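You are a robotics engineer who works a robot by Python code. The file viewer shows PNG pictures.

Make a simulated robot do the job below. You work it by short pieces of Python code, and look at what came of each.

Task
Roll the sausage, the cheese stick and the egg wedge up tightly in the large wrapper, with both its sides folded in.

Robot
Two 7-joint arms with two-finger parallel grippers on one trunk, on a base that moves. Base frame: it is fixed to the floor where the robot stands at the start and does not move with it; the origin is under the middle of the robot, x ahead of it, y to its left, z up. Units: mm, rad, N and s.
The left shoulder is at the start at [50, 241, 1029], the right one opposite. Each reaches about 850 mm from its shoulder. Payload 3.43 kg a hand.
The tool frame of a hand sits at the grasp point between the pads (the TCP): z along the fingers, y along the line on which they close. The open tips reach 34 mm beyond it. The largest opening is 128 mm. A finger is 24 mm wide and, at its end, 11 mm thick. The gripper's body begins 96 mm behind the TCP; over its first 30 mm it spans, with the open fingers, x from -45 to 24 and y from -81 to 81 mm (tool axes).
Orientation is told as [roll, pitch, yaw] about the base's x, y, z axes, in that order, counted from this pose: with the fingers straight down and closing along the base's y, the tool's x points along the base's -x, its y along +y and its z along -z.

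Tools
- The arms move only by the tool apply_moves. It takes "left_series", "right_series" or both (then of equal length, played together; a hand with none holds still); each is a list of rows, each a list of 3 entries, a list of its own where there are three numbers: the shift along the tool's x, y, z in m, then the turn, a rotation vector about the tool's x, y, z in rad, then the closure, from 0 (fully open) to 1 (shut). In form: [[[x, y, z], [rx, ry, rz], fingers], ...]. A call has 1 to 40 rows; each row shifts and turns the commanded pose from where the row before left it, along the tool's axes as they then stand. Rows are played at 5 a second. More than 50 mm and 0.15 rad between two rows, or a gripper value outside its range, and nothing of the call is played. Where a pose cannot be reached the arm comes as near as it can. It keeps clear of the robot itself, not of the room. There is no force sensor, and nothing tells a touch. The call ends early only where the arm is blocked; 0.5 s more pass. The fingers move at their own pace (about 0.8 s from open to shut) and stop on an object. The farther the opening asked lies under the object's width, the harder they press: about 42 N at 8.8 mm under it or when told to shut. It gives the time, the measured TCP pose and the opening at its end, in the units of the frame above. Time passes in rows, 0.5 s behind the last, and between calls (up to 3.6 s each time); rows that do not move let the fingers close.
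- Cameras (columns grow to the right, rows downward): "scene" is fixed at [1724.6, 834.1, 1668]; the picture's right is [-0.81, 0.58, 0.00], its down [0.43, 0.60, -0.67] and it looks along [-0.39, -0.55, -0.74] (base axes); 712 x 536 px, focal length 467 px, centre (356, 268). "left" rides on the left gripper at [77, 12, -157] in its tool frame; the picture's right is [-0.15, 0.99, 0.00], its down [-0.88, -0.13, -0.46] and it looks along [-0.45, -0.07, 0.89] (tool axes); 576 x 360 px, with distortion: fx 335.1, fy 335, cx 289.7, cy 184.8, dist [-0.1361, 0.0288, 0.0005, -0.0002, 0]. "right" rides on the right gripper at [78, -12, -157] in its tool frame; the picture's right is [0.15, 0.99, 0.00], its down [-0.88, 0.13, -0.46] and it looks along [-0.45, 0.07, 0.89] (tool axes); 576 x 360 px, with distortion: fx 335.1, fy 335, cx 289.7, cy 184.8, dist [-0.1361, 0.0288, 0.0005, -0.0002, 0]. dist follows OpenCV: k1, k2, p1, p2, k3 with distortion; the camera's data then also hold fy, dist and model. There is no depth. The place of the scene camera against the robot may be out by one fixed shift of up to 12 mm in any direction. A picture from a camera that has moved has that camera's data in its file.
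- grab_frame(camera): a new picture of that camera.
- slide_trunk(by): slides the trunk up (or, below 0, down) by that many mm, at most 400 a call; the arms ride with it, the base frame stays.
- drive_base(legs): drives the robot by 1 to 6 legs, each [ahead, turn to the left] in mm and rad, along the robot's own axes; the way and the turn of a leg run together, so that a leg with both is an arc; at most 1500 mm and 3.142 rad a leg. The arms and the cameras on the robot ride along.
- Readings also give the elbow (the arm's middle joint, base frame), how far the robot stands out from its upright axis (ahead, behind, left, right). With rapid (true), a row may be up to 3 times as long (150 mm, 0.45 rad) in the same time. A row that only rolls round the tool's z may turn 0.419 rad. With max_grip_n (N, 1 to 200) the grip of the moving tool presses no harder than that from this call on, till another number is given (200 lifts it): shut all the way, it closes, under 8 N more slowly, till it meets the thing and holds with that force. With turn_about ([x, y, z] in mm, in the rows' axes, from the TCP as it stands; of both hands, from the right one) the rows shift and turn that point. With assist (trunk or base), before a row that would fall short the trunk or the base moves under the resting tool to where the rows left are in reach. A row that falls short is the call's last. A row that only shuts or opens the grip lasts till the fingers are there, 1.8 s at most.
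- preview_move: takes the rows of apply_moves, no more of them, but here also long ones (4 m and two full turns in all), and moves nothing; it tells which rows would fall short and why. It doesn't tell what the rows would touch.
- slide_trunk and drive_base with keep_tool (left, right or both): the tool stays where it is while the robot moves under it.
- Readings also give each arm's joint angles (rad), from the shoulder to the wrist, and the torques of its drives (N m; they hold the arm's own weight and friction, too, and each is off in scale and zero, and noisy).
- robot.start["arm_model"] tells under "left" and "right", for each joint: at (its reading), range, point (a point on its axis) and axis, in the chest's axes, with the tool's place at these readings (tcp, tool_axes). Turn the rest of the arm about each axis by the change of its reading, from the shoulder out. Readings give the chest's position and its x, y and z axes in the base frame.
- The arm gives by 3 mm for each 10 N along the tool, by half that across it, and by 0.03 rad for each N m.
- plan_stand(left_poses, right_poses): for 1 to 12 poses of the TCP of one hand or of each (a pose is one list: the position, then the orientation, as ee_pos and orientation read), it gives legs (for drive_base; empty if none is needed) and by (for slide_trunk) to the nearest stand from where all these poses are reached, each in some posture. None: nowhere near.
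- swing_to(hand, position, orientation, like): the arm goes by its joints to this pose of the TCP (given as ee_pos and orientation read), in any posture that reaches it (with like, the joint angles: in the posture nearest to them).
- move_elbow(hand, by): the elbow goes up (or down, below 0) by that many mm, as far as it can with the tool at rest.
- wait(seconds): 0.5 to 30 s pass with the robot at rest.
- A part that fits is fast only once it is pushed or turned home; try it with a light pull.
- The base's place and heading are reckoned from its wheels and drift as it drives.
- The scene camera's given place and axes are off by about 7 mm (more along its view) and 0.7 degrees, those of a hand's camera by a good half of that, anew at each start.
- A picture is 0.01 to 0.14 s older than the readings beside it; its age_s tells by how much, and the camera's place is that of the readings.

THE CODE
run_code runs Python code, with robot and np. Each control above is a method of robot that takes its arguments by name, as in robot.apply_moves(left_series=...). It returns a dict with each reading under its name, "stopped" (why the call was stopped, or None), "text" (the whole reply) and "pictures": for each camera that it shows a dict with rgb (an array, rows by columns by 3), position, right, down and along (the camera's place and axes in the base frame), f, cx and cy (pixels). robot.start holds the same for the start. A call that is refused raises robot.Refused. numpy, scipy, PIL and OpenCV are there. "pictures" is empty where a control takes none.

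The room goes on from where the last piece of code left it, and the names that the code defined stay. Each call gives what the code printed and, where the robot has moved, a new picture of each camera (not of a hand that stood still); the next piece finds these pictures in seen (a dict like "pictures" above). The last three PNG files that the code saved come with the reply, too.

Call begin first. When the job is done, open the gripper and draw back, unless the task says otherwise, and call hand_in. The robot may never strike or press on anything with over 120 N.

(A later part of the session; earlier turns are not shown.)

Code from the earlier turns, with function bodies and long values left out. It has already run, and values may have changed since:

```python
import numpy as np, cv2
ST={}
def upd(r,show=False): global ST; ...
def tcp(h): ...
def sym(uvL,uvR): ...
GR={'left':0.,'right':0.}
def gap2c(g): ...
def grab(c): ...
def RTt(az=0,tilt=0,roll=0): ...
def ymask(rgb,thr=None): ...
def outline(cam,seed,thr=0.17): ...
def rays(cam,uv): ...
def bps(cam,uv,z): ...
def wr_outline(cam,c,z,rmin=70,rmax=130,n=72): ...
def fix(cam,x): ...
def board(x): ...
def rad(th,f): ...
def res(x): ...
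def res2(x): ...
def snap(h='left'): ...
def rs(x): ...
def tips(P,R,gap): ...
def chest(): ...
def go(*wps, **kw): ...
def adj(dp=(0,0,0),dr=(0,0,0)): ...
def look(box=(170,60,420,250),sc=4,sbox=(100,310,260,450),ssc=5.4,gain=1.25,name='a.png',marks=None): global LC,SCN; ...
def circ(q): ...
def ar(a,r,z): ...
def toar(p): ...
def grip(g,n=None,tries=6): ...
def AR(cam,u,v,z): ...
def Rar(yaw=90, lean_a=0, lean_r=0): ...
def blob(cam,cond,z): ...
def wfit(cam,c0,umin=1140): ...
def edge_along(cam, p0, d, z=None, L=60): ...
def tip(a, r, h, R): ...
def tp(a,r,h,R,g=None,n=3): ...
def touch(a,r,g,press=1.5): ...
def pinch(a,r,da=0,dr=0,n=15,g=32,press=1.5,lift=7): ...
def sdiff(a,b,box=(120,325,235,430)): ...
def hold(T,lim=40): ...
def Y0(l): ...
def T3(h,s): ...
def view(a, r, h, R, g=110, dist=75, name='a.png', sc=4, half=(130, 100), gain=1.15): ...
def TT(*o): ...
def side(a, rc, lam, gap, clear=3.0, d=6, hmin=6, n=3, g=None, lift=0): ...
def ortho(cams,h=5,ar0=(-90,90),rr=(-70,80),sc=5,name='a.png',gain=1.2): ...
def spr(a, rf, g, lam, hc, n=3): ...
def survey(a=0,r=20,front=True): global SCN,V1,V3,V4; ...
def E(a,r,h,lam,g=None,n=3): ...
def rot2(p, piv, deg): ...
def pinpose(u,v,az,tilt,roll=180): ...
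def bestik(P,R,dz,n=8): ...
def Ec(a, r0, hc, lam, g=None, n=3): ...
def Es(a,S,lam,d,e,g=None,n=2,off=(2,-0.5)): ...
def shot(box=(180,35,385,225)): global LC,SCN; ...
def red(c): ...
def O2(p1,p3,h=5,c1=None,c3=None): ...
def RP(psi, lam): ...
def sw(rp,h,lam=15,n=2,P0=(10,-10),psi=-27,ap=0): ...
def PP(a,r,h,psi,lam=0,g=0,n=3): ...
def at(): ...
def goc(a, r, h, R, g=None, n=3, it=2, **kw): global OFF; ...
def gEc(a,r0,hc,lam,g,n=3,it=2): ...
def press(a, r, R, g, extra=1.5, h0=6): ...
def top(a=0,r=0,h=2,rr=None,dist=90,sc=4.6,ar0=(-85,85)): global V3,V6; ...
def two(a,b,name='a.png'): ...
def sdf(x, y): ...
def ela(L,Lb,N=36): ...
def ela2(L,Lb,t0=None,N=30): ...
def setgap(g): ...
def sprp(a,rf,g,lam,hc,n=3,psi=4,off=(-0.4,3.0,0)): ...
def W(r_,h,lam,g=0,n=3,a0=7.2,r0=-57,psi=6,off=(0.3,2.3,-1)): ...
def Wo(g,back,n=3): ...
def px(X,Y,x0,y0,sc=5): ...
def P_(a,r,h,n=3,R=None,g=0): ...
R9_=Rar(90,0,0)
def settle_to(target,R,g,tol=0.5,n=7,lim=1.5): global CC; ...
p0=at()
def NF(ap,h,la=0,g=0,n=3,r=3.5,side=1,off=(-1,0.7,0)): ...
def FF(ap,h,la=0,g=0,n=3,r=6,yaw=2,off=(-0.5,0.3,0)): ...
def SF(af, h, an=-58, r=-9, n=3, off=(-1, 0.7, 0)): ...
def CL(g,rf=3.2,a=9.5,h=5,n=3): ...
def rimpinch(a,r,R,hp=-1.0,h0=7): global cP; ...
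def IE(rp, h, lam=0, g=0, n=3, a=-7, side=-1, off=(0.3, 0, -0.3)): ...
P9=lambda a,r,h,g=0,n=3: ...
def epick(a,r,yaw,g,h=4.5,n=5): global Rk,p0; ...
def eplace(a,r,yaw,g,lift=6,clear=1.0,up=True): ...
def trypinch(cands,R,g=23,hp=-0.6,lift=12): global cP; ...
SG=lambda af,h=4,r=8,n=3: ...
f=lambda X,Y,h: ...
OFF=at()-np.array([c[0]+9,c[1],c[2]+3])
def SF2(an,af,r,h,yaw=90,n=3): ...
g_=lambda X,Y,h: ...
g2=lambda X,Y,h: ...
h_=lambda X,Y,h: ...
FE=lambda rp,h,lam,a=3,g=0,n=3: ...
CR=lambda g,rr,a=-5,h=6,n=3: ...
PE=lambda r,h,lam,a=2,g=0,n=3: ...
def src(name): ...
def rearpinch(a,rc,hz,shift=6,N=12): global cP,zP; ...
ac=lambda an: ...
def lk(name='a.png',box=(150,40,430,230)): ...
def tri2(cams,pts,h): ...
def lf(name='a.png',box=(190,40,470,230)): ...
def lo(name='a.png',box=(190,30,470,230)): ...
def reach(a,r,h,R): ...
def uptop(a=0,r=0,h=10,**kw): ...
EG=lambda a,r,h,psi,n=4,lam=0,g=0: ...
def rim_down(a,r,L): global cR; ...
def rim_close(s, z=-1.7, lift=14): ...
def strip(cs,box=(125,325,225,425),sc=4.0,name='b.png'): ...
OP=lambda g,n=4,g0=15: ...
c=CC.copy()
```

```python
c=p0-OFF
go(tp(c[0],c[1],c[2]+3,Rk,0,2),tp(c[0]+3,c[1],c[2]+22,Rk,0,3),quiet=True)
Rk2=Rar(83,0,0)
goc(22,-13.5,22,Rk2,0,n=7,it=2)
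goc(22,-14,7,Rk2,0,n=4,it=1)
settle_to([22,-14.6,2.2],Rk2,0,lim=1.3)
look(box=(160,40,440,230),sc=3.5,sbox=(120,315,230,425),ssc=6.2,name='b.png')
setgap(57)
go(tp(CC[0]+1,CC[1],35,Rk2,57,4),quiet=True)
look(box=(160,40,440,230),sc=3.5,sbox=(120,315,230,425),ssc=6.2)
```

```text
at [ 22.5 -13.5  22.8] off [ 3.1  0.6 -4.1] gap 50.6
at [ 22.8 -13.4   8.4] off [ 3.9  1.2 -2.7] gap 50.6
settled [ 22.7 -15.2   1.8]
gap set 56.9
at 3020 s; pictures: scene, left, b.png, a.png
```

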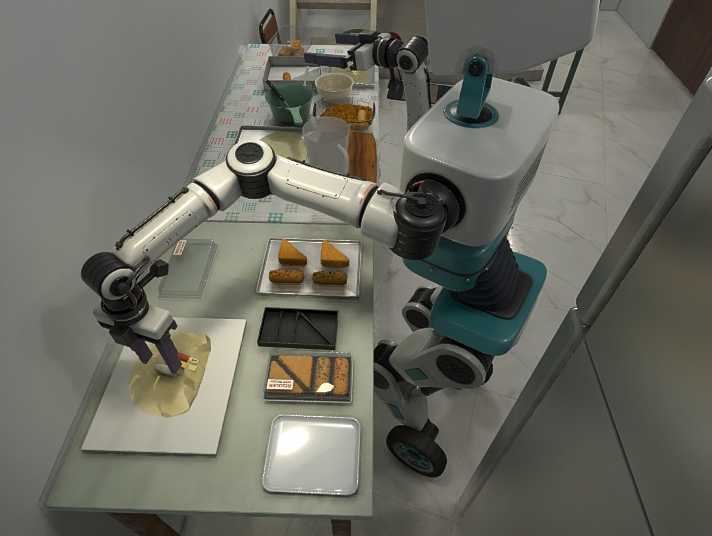

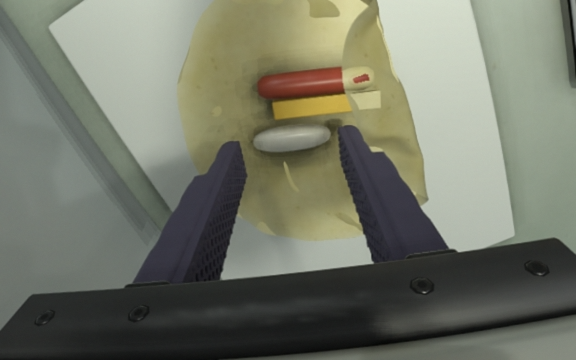

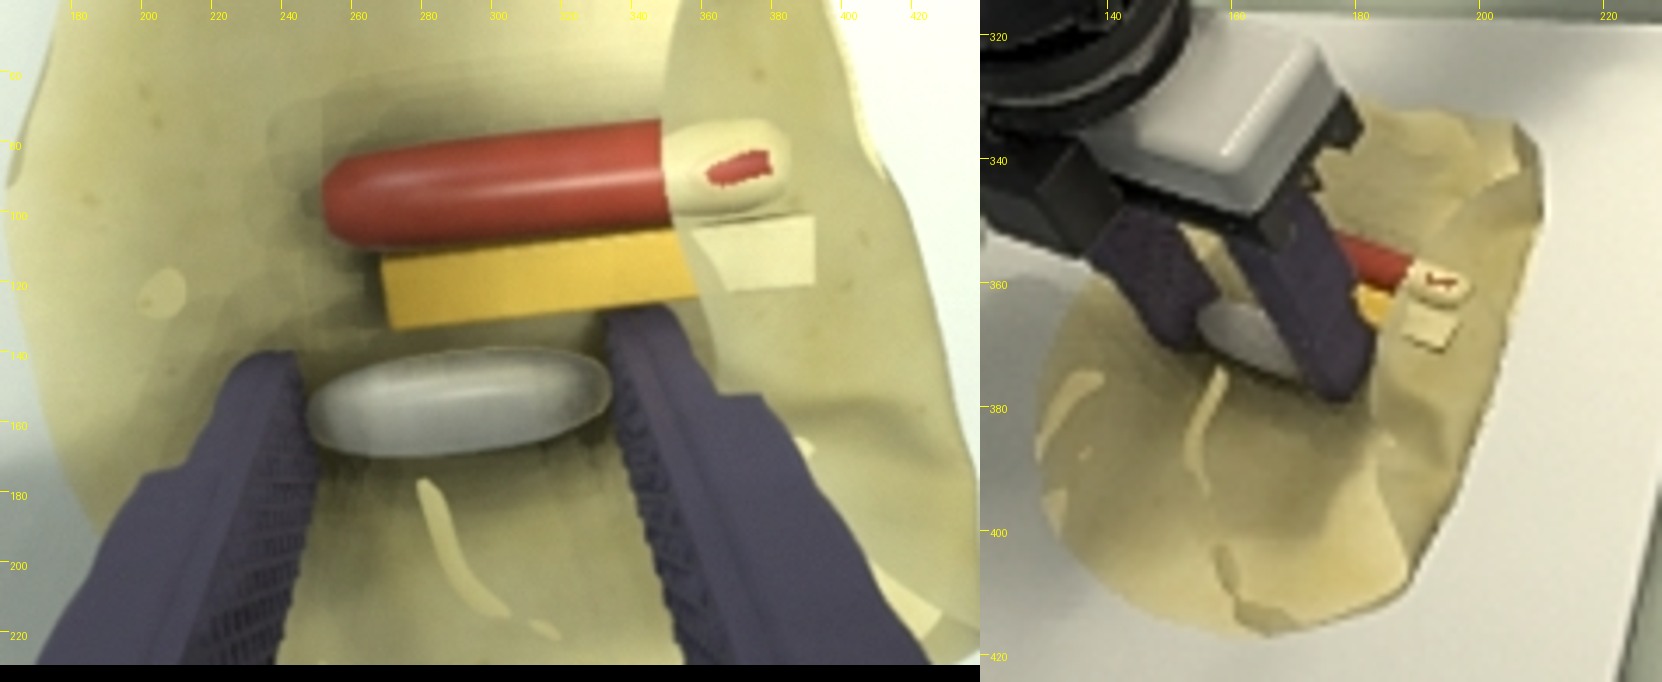

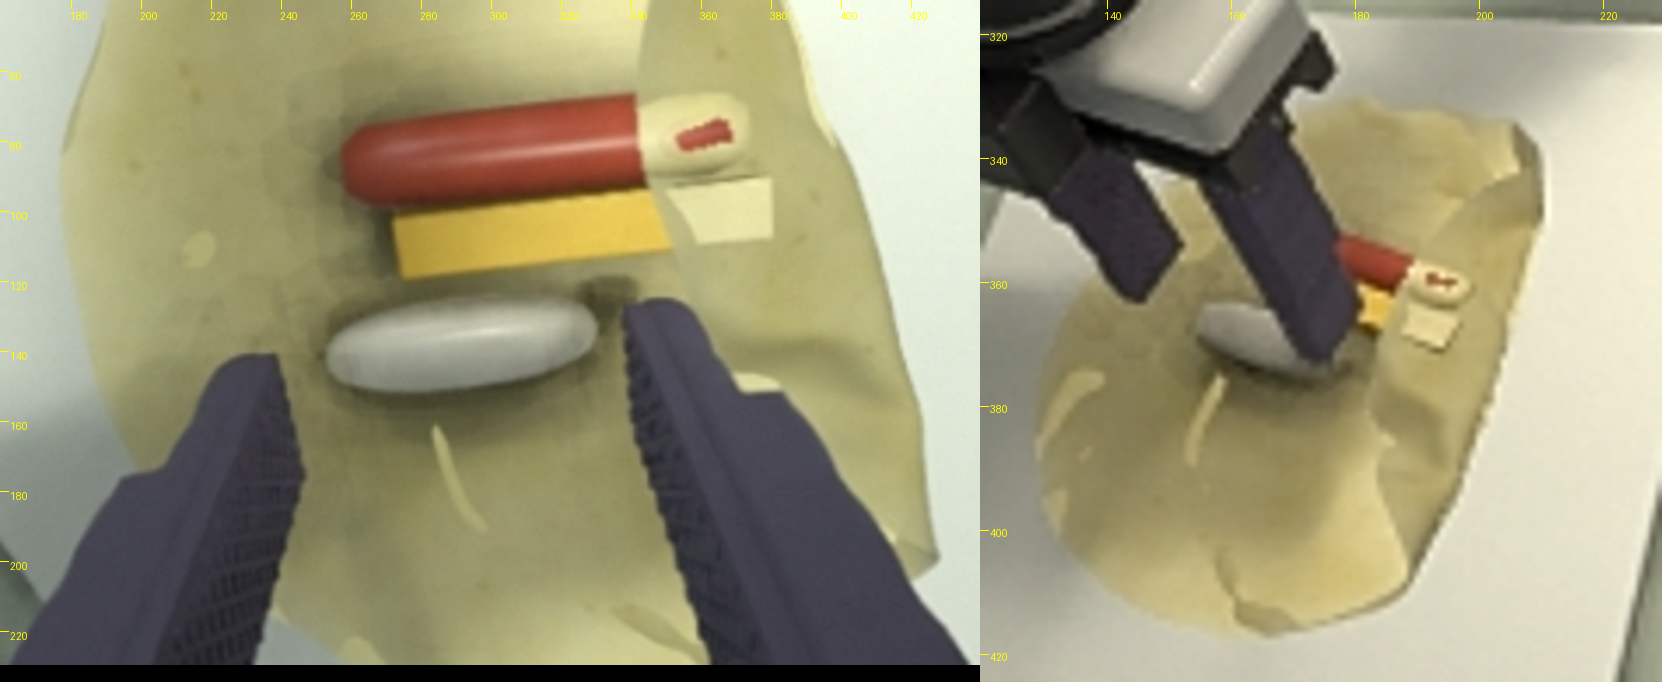

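```python
Rl=Rar(83,-6,0);ax=np.array([np.cos(np.radians(-7)),np.sin(np.radians(-7))])
go(tp(63,-19.5,35,Rl,3,5),quiet=True,max_grip_n=200);setgap(3)
goc(63,-19.5,18,Rl,3,n=3,it=1)
goc(63,-19.5,7,Rl,3,n=3,it=2)
c0=np.array([63,-19.5,7])-OFF;oz=OFF[2]
for hh in (3.5,1.5,-0.5):
    go(tp(c0[0],c0[1],hh-oz,Rl,3,2),quiet=True);print(hh,at())
c0[2]=-0.5-oz
OP=lambda g,n=4,g0=3: tp(c0[0]-ax[0]*(g-g0)/2,c0[1]-ax[1]*(g-g0)/2,c0[2]+(g-g0)/2*0.105,Rl,g,n)
go(OP(10),OP(17),OP(22),OP(26),quiet=True,max_grip_n=200);print(at(),ST['left_finger_gap'])
look(box=(190,40,470,230),sc=3.5,sbox=(120,315,230,425),ssc=6.2)
```

```text
gap set 2.6
at [ 62.7 -18.9  15.7] off [ 3.6  1.8 -5. ] gap 2.6
at [ 64.1 -20.5   7.5] off [ 4.1  0.2 -3.6] gap 2.6
3.5 [ 62.3 -18.2   3.4]
1.5 [ 61.8 -19.5   2.2]
-0.5 [ 61.9 -19.3   2. ]
[ 50.6 -18.1   2.3] 26.4
at 3030 s; pictures: scene, left, a.png
```

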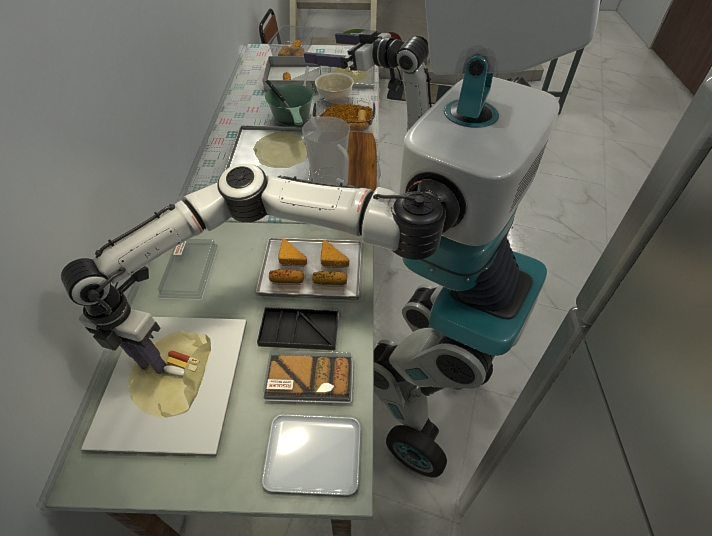

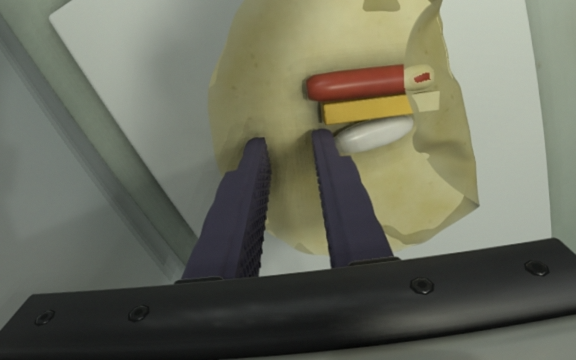

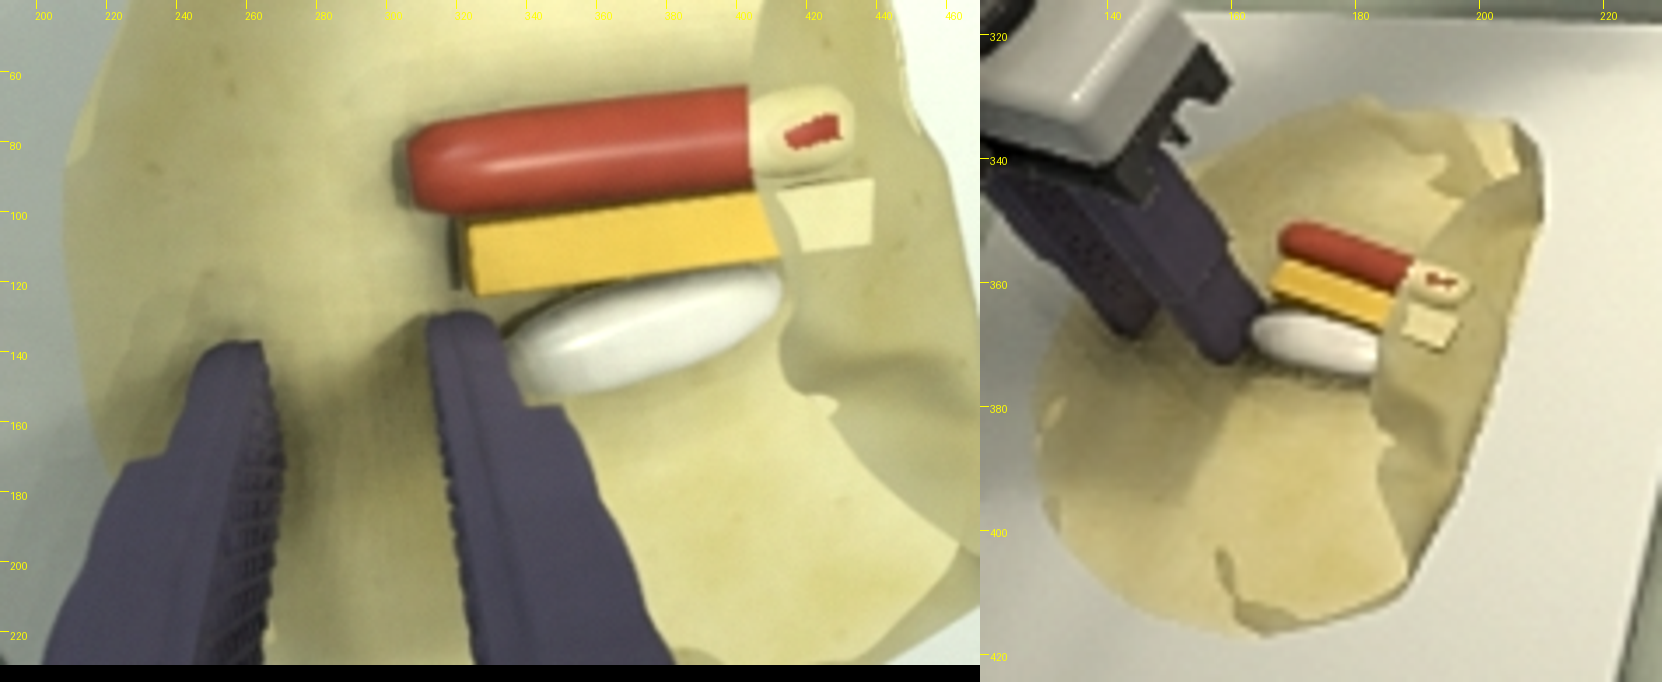

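```python
go(OP(22,2),quiet=True)
p=at()-OFF
go(tp(p[0],p[1],12,Rl,22,3),tp(p[0],p[1],50,Rl,22,4),quiet=True)
uptop(15,-20,h=8,ar0=(-70,105),sc=4.5)
```

```text
at 3037 s; pictures: scene, left, a.png
```

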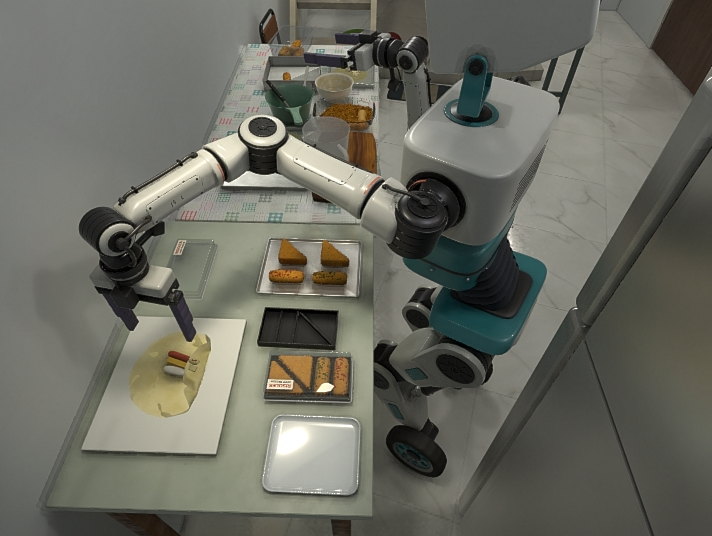

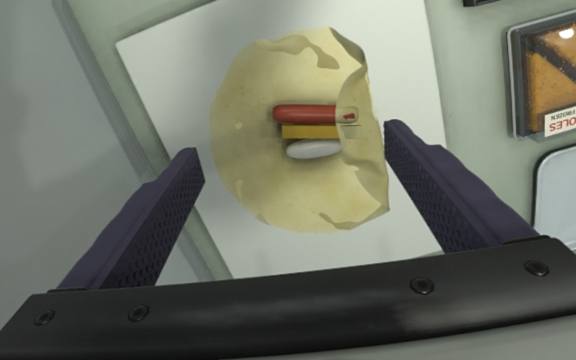

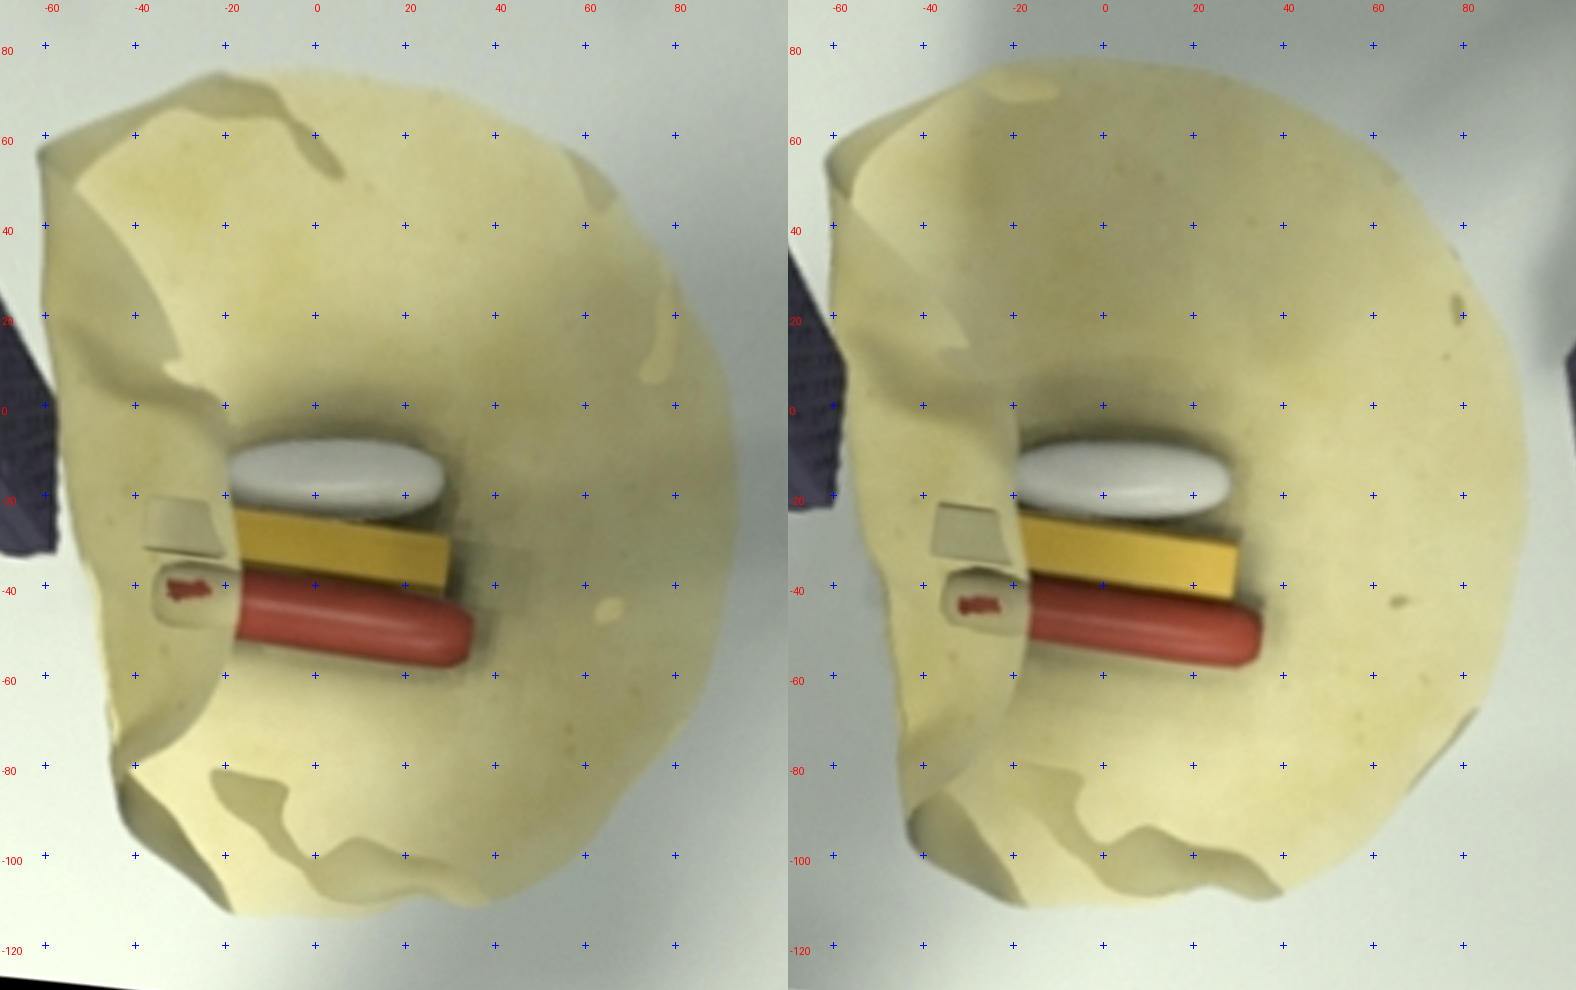

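```python
Rs=RP(-6,0)
go(tp(3,-31,95,R9_,54,3),quiet=True,max_grip_n=200)
go(tp(3,-31,95,Rs,54,6),quiet=True,astep=0.14)
setgap(53)
goc(3,-31,28,Rs,53,n=4,it=2)
goc(3,-31,9,Rs,53,n=4,it=1)
settle_to([3,-31.5,3.6],Rs,53,lim=2)
c=CC.copy()
go(tp(*c,Rs,47,3),quiet=True,max_grip_n=3)
grip(30,3,tries=8);p0=at();print(p0)
go(tp(c[0],c[1],c[2]+3,Rs,30,3),quiet=True)
go(tp(c[0]-0.5,c[1]-7,c[2]+3,RP(1,0),30,7),quiet=True);print(at(),ST['left_finger_gap'])
look(box=(160,40,440,230),sc=3.5,sbox=(120,315,230,425),ssc=6.2)
```

```text
gap set 52.8
at [  3.  -32.6  28.9] off [ 3.  -0.1 -4. ] gap 52.8
at [  3.4 -29.9   9.8] off [ 3.4  1.  -3.2] gap 52.8
settled [  1.8 -31.8   3.4]
gap 42.1
[  1.9 -31.8   2.9]
[  4.1 -37.9   6.7] 42.1
at 3057 s; pictures: scene, left, a.png
```

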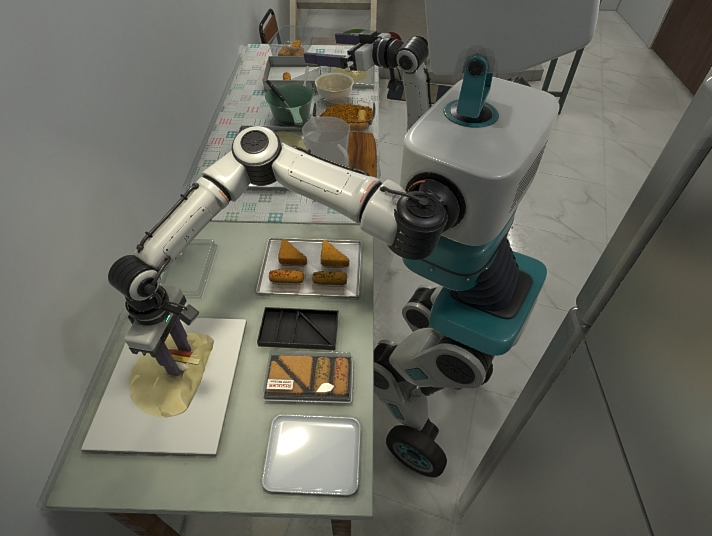

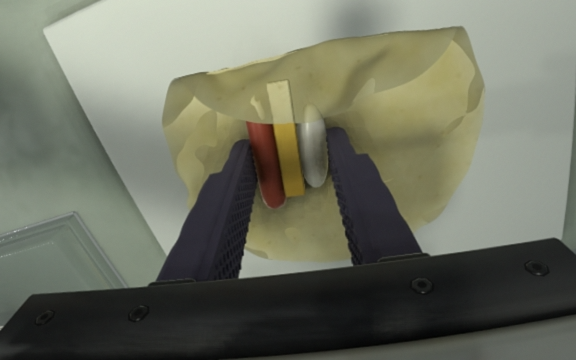

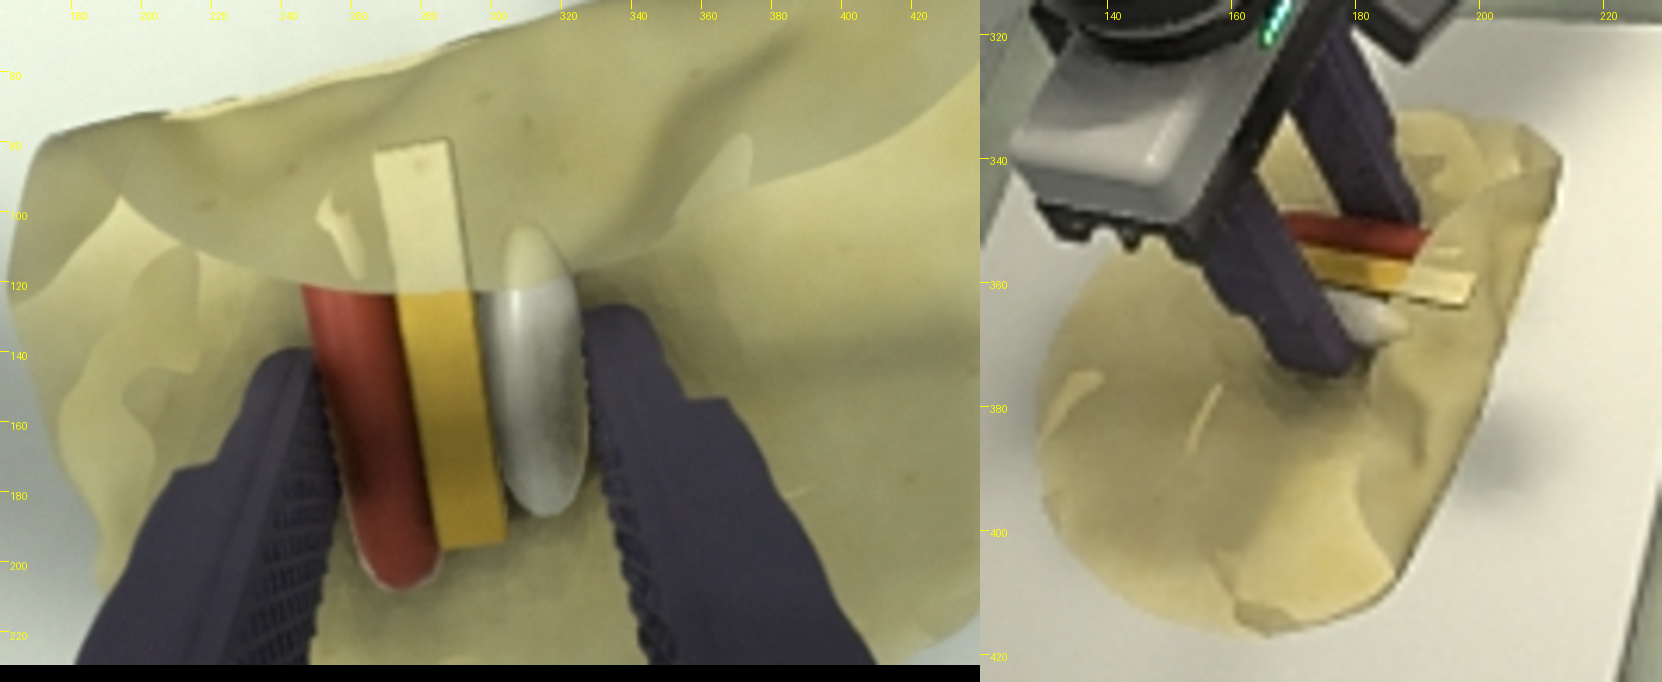

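```python
Rs=RP(1,0)
OFF=at()-np.array([c[0]-0.5,c[1]-7,c[2]+3])
settle_to([3,-38.3,3.3],Rs,30,lim=1.0)
upd(robot.apply_moves(left_series=[[[0,0,0],[0,0,0],gap2c(g)] for g in (46,48,49,49,49)],max_grip_n=10));GR['left']=gap2c(49);print(ST['left_finger_gap'])
go(tp(CC[0],CC[1],14,Rs,49,3),tp(CC[0],CC[1],55,Rs,49,4),quiet=True)
uptop(15,-20,h=8,ar0=(-70,105),sc=4.5)
```

```text
settled [  1.9 -37.9   3.4]
51.0
at 3071 s; pictures: scene, left, a.png
```

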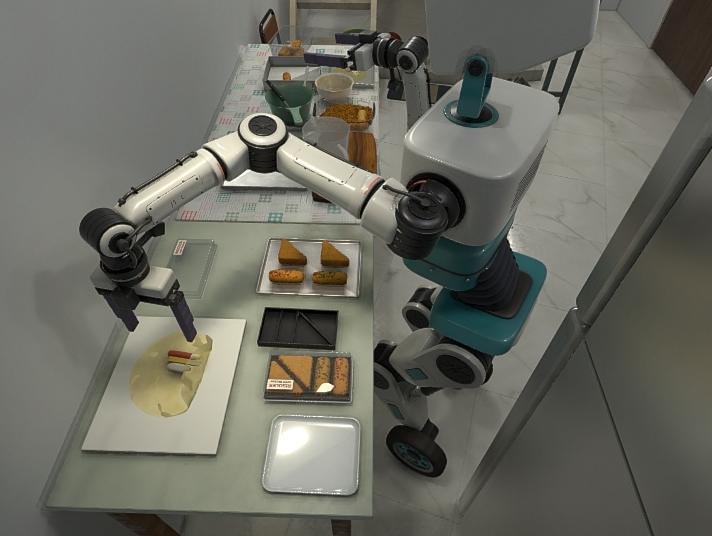

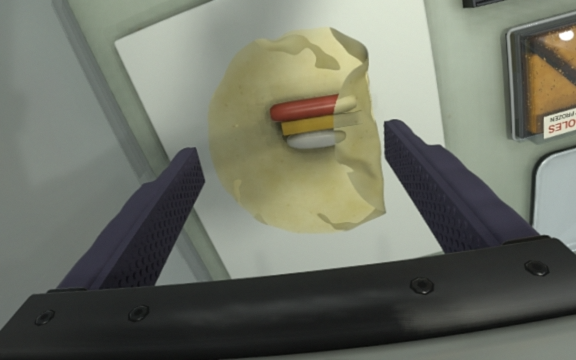

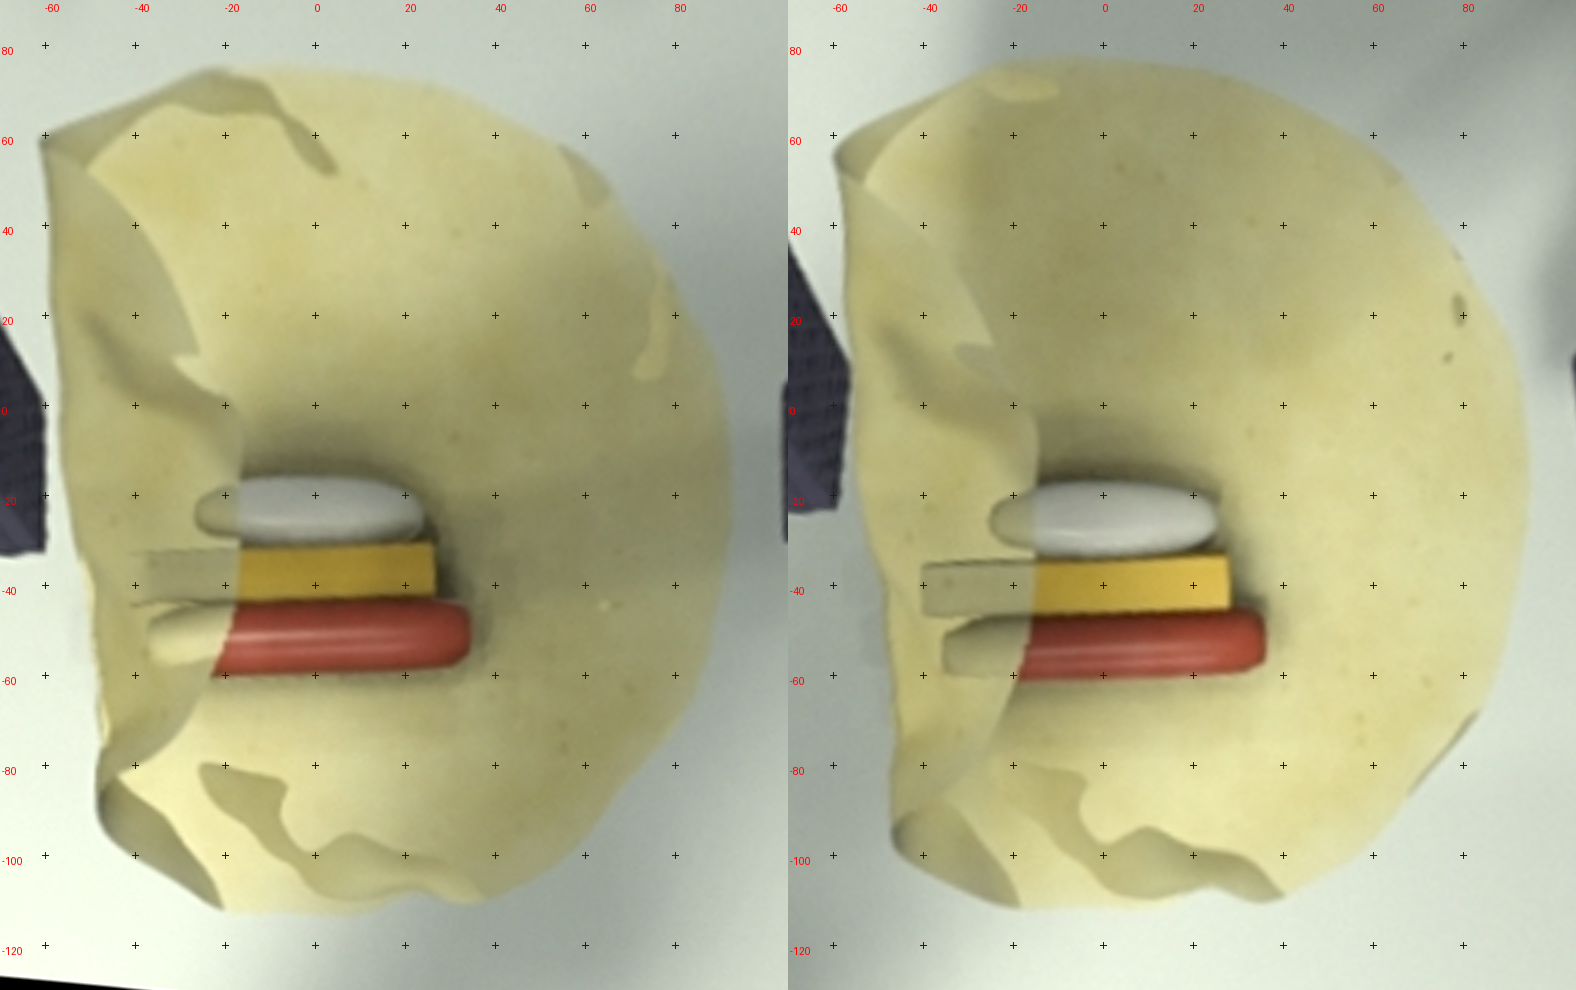

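```python
YA=lambda l: Rar(90,l,0)
print(reach(11,-22,20,YA(38)),reach(92,-22,2,YA(-3)))
go(tp(80,-22,60,R9_,24,5),quiet=True,max_grip_n=200)
go(tp(91,-22,40,YA(-3),24,3),quiet=True);setgap(23)
goc(91,-22,18,YA(-3),23,n=3,it=1)
goc(91,-22,7,YA(-3),23,n=4,it=2)
cR=np.array([91,-22,7])-OFF
look(box=(200,40,480,230),sc=3.5,sbox=(90,310,200,420),ssc=6.2)
```

```text
every row is in reach every row is in reach
gap set 23.7
at [ 89.4 -21.6  17.5] off [ 2.9  1.5 -4.4] gap 23.7
at [ 92.3 -21.8   8. ] off [ 4.   2.3 -4.2] gap 23.7
at 3077 s; pictures: scene, left, a.png
```

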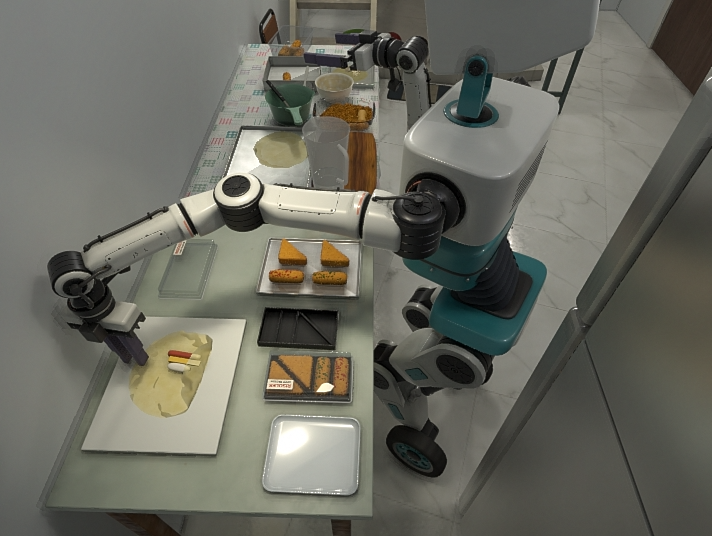

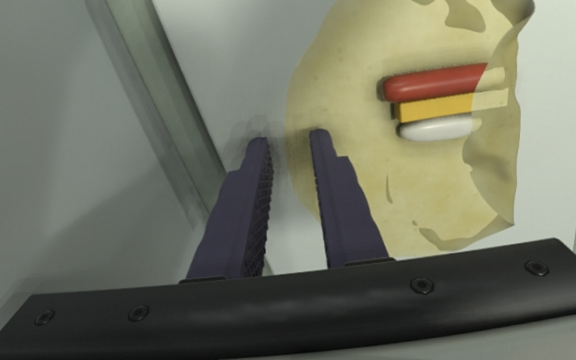

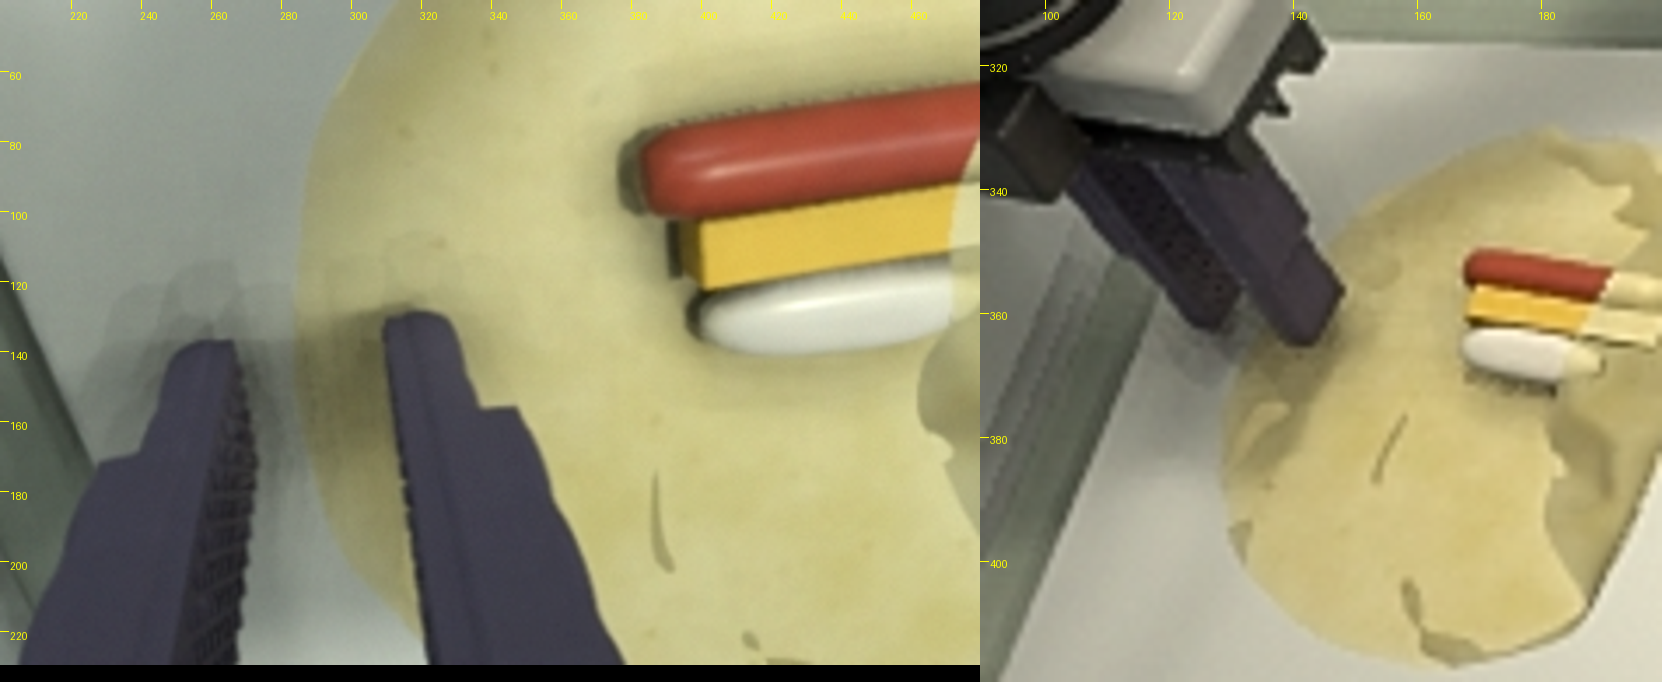

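```python
c=cR.copy();c[0]-=0.5;z=0.9
go(tp(c[0],c[1],5.5,YA(-3),23,2),tp(c[0],c[1],3,YA(-3),23,2),tp(c[0],c[1],z,YA(-3),23,2),quiet=True);print('down',at())
if at()[2]>0.8:
    z-=1.5;go(tp(c[0],c[1],z,YA(-3),23,2),quiet=True);print('down',at())
z-=1.0
go(tp(c[0]-4.5,c[1],z,YA(-3),14,3),tp(c[0]-4.5,c[1],z,YA(-3),13,2),quiet=True,max_grip_n=15)
go(tp(c[0]-5,c[1],z,YA(-2),12,2),tp(c[0]-6.5,c[1],z,YA(-2),6,3),quiet=True,max_grip_n=15)
go(tp(c[0]-8,c[1],z,YA(-2),0,3),tp(c[0]-8,c[1],z,YA(-2),0,2),quiet=True,max_grip_n=15)
go(tp(c[0]-11,c[1],16,YA(0),0,3),quiet=True);print('up',at(),ST['left_finger_gap'])
look(box=(200,40,480,230),sc=3.5,sbox=(90,310,200,420),ssc=6.2)
```

```text
down [ 90.8 -23.5  -1.3]
up [ 77.7 -22.7  12.2] 2.5
at 3085 s; pictures: scene, left, a.png
```

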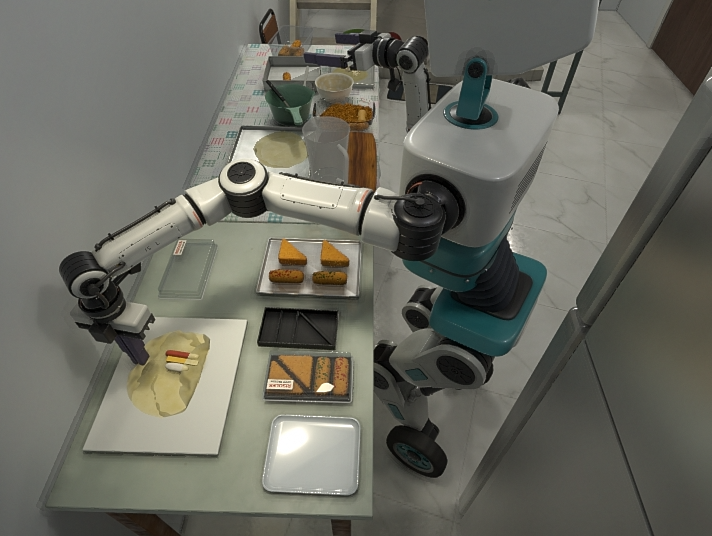

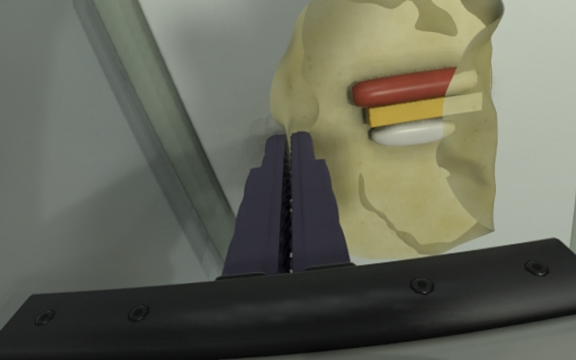

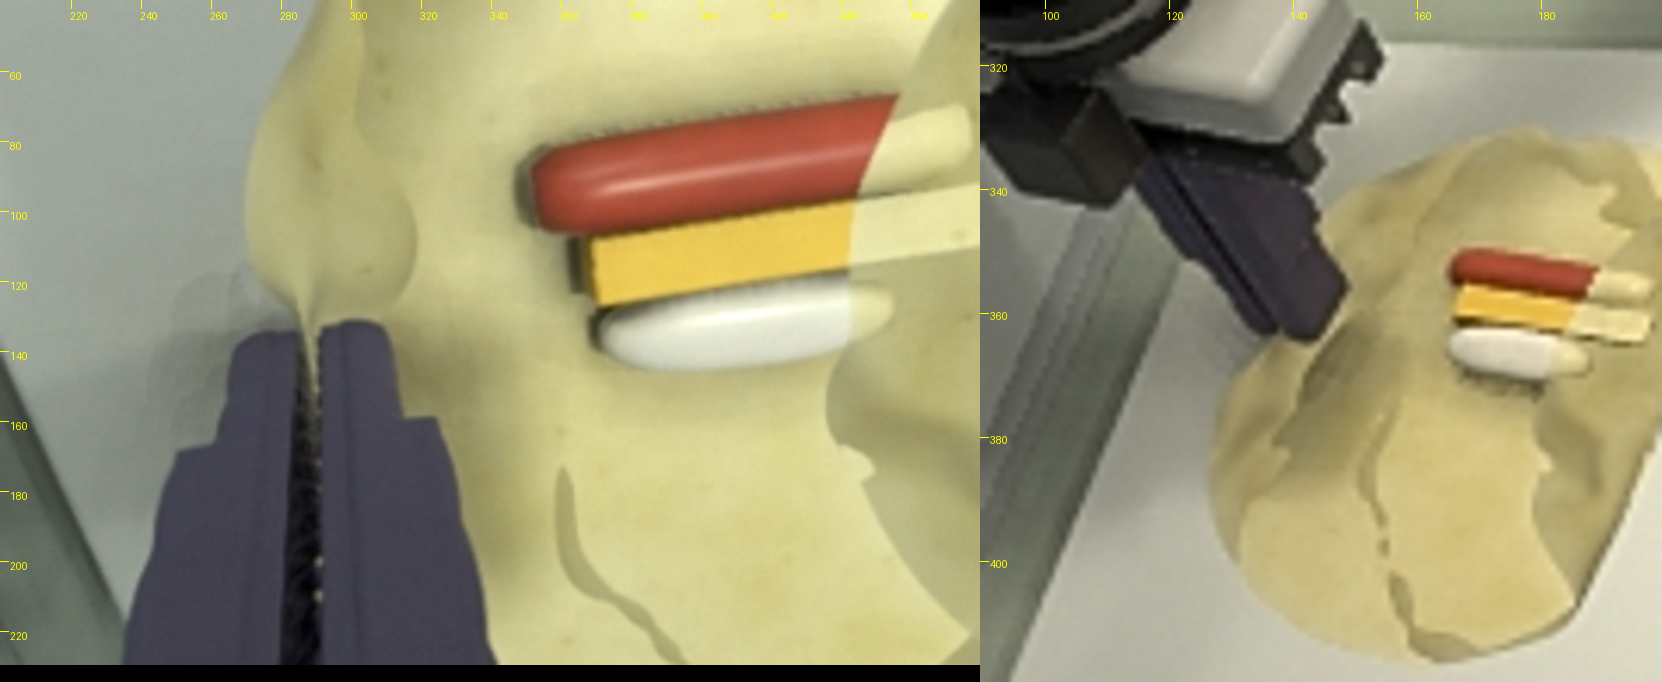

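```python
oF=(3.3,1.5,-3.8)
FA=lambda a,h,l,r=-22,g=0,n=3: tp(a-oF[0],r-oF[1],h-oF[2],YA(l),g,n)
go(FA(72,25,3),FA(62,35,8),FA(51,40,14),FA(40,40,20),quiet=True);print(at(),ST['left_finger_gap'])
look(box=(150,0,450,220),sc=3.2,sbox=(110,310,220,420),ssc=6.2,name='b.png')
go(FA(31,36,27),FA(24,30,33),quiet=True);print(at(),ST['left_finger_gap'])
look(box=(150,0,450,220),sc=3.2,sbox=(110,310,220,420),ssc=6.2)
```

```text
[ 39.4 -22.2  40.4] 2.5
[ 23.5 -21.9  29.2] 2.5
at 3089 s; pictures: scene, left, b.png, a.png
```

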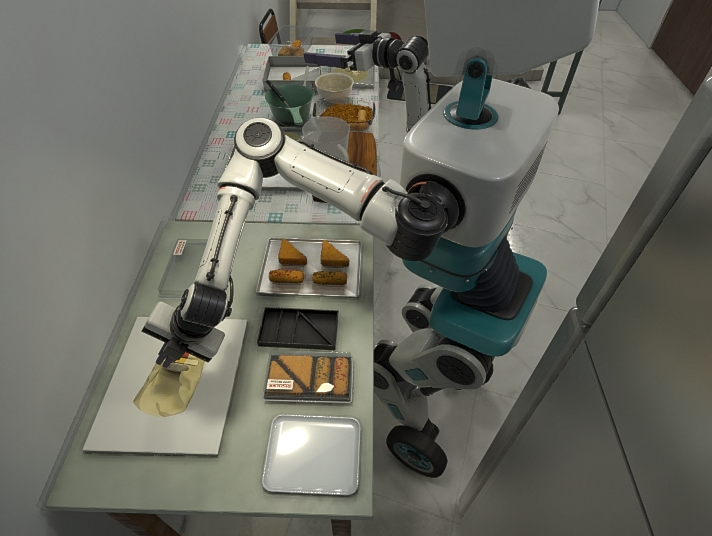

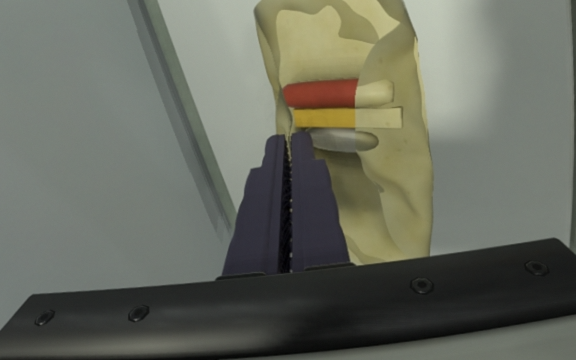

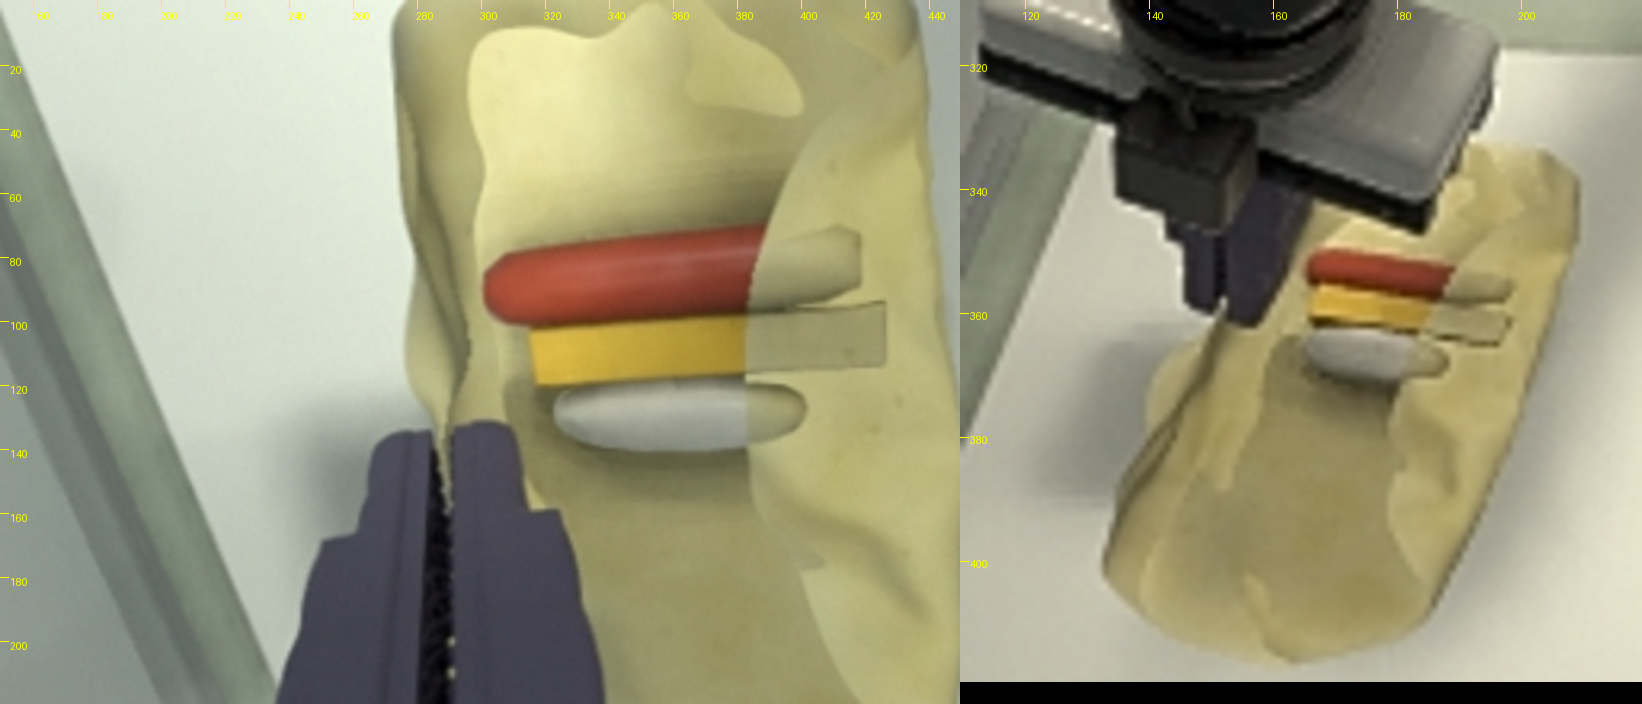

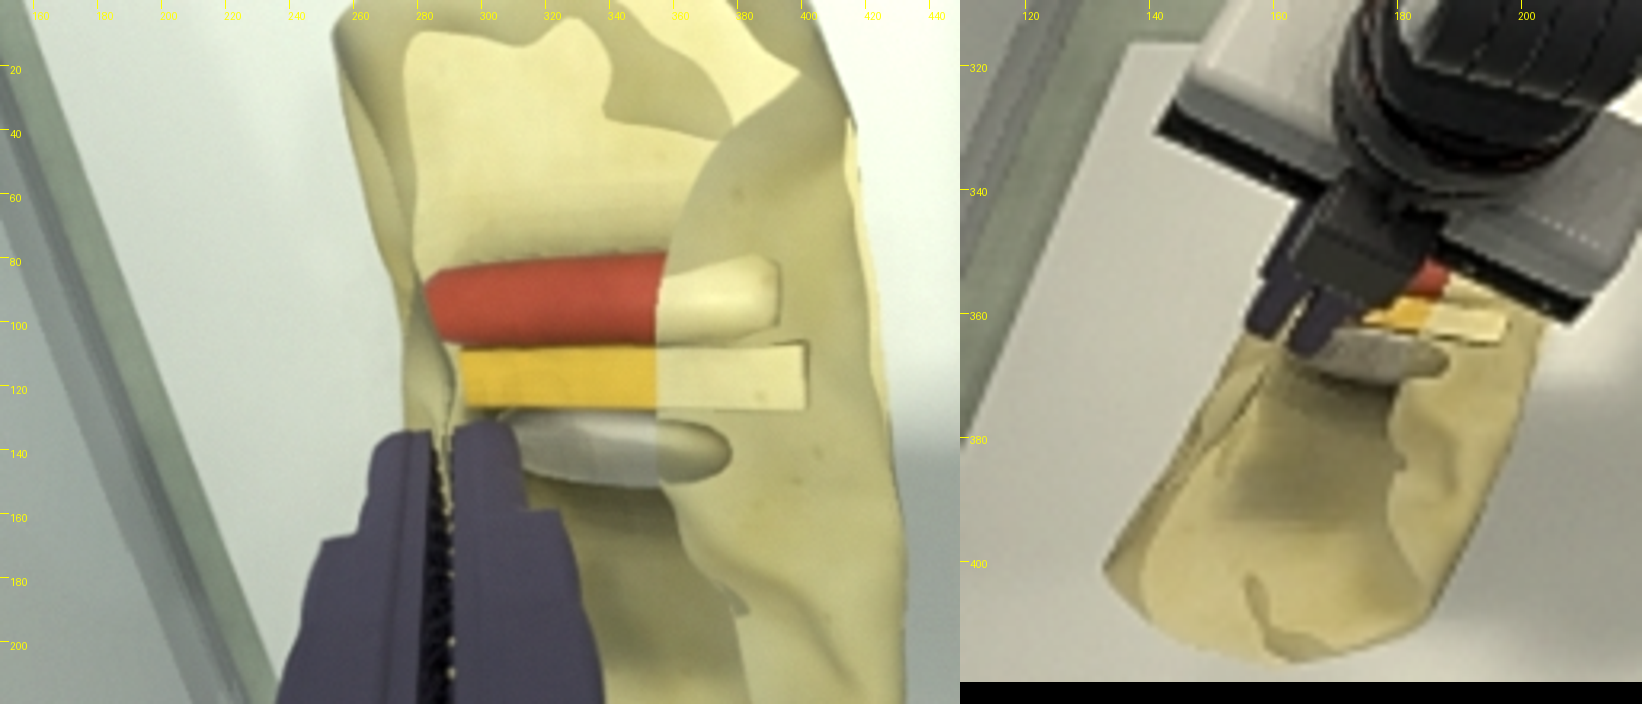

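```python
go(FA(17,26,37,r=-25),FA(12,23,40,r=-27),quiet=True);print(at(),ST['left_finger_gap'])
look(box=(150,0,450,220),sc=3.2,sbox=(110,310,220,420),ssc=6.2)
```

```text
[ 10.9 -26.7  22.7] 2.5
at 3091 s; pictures: scene, left, a.png
```

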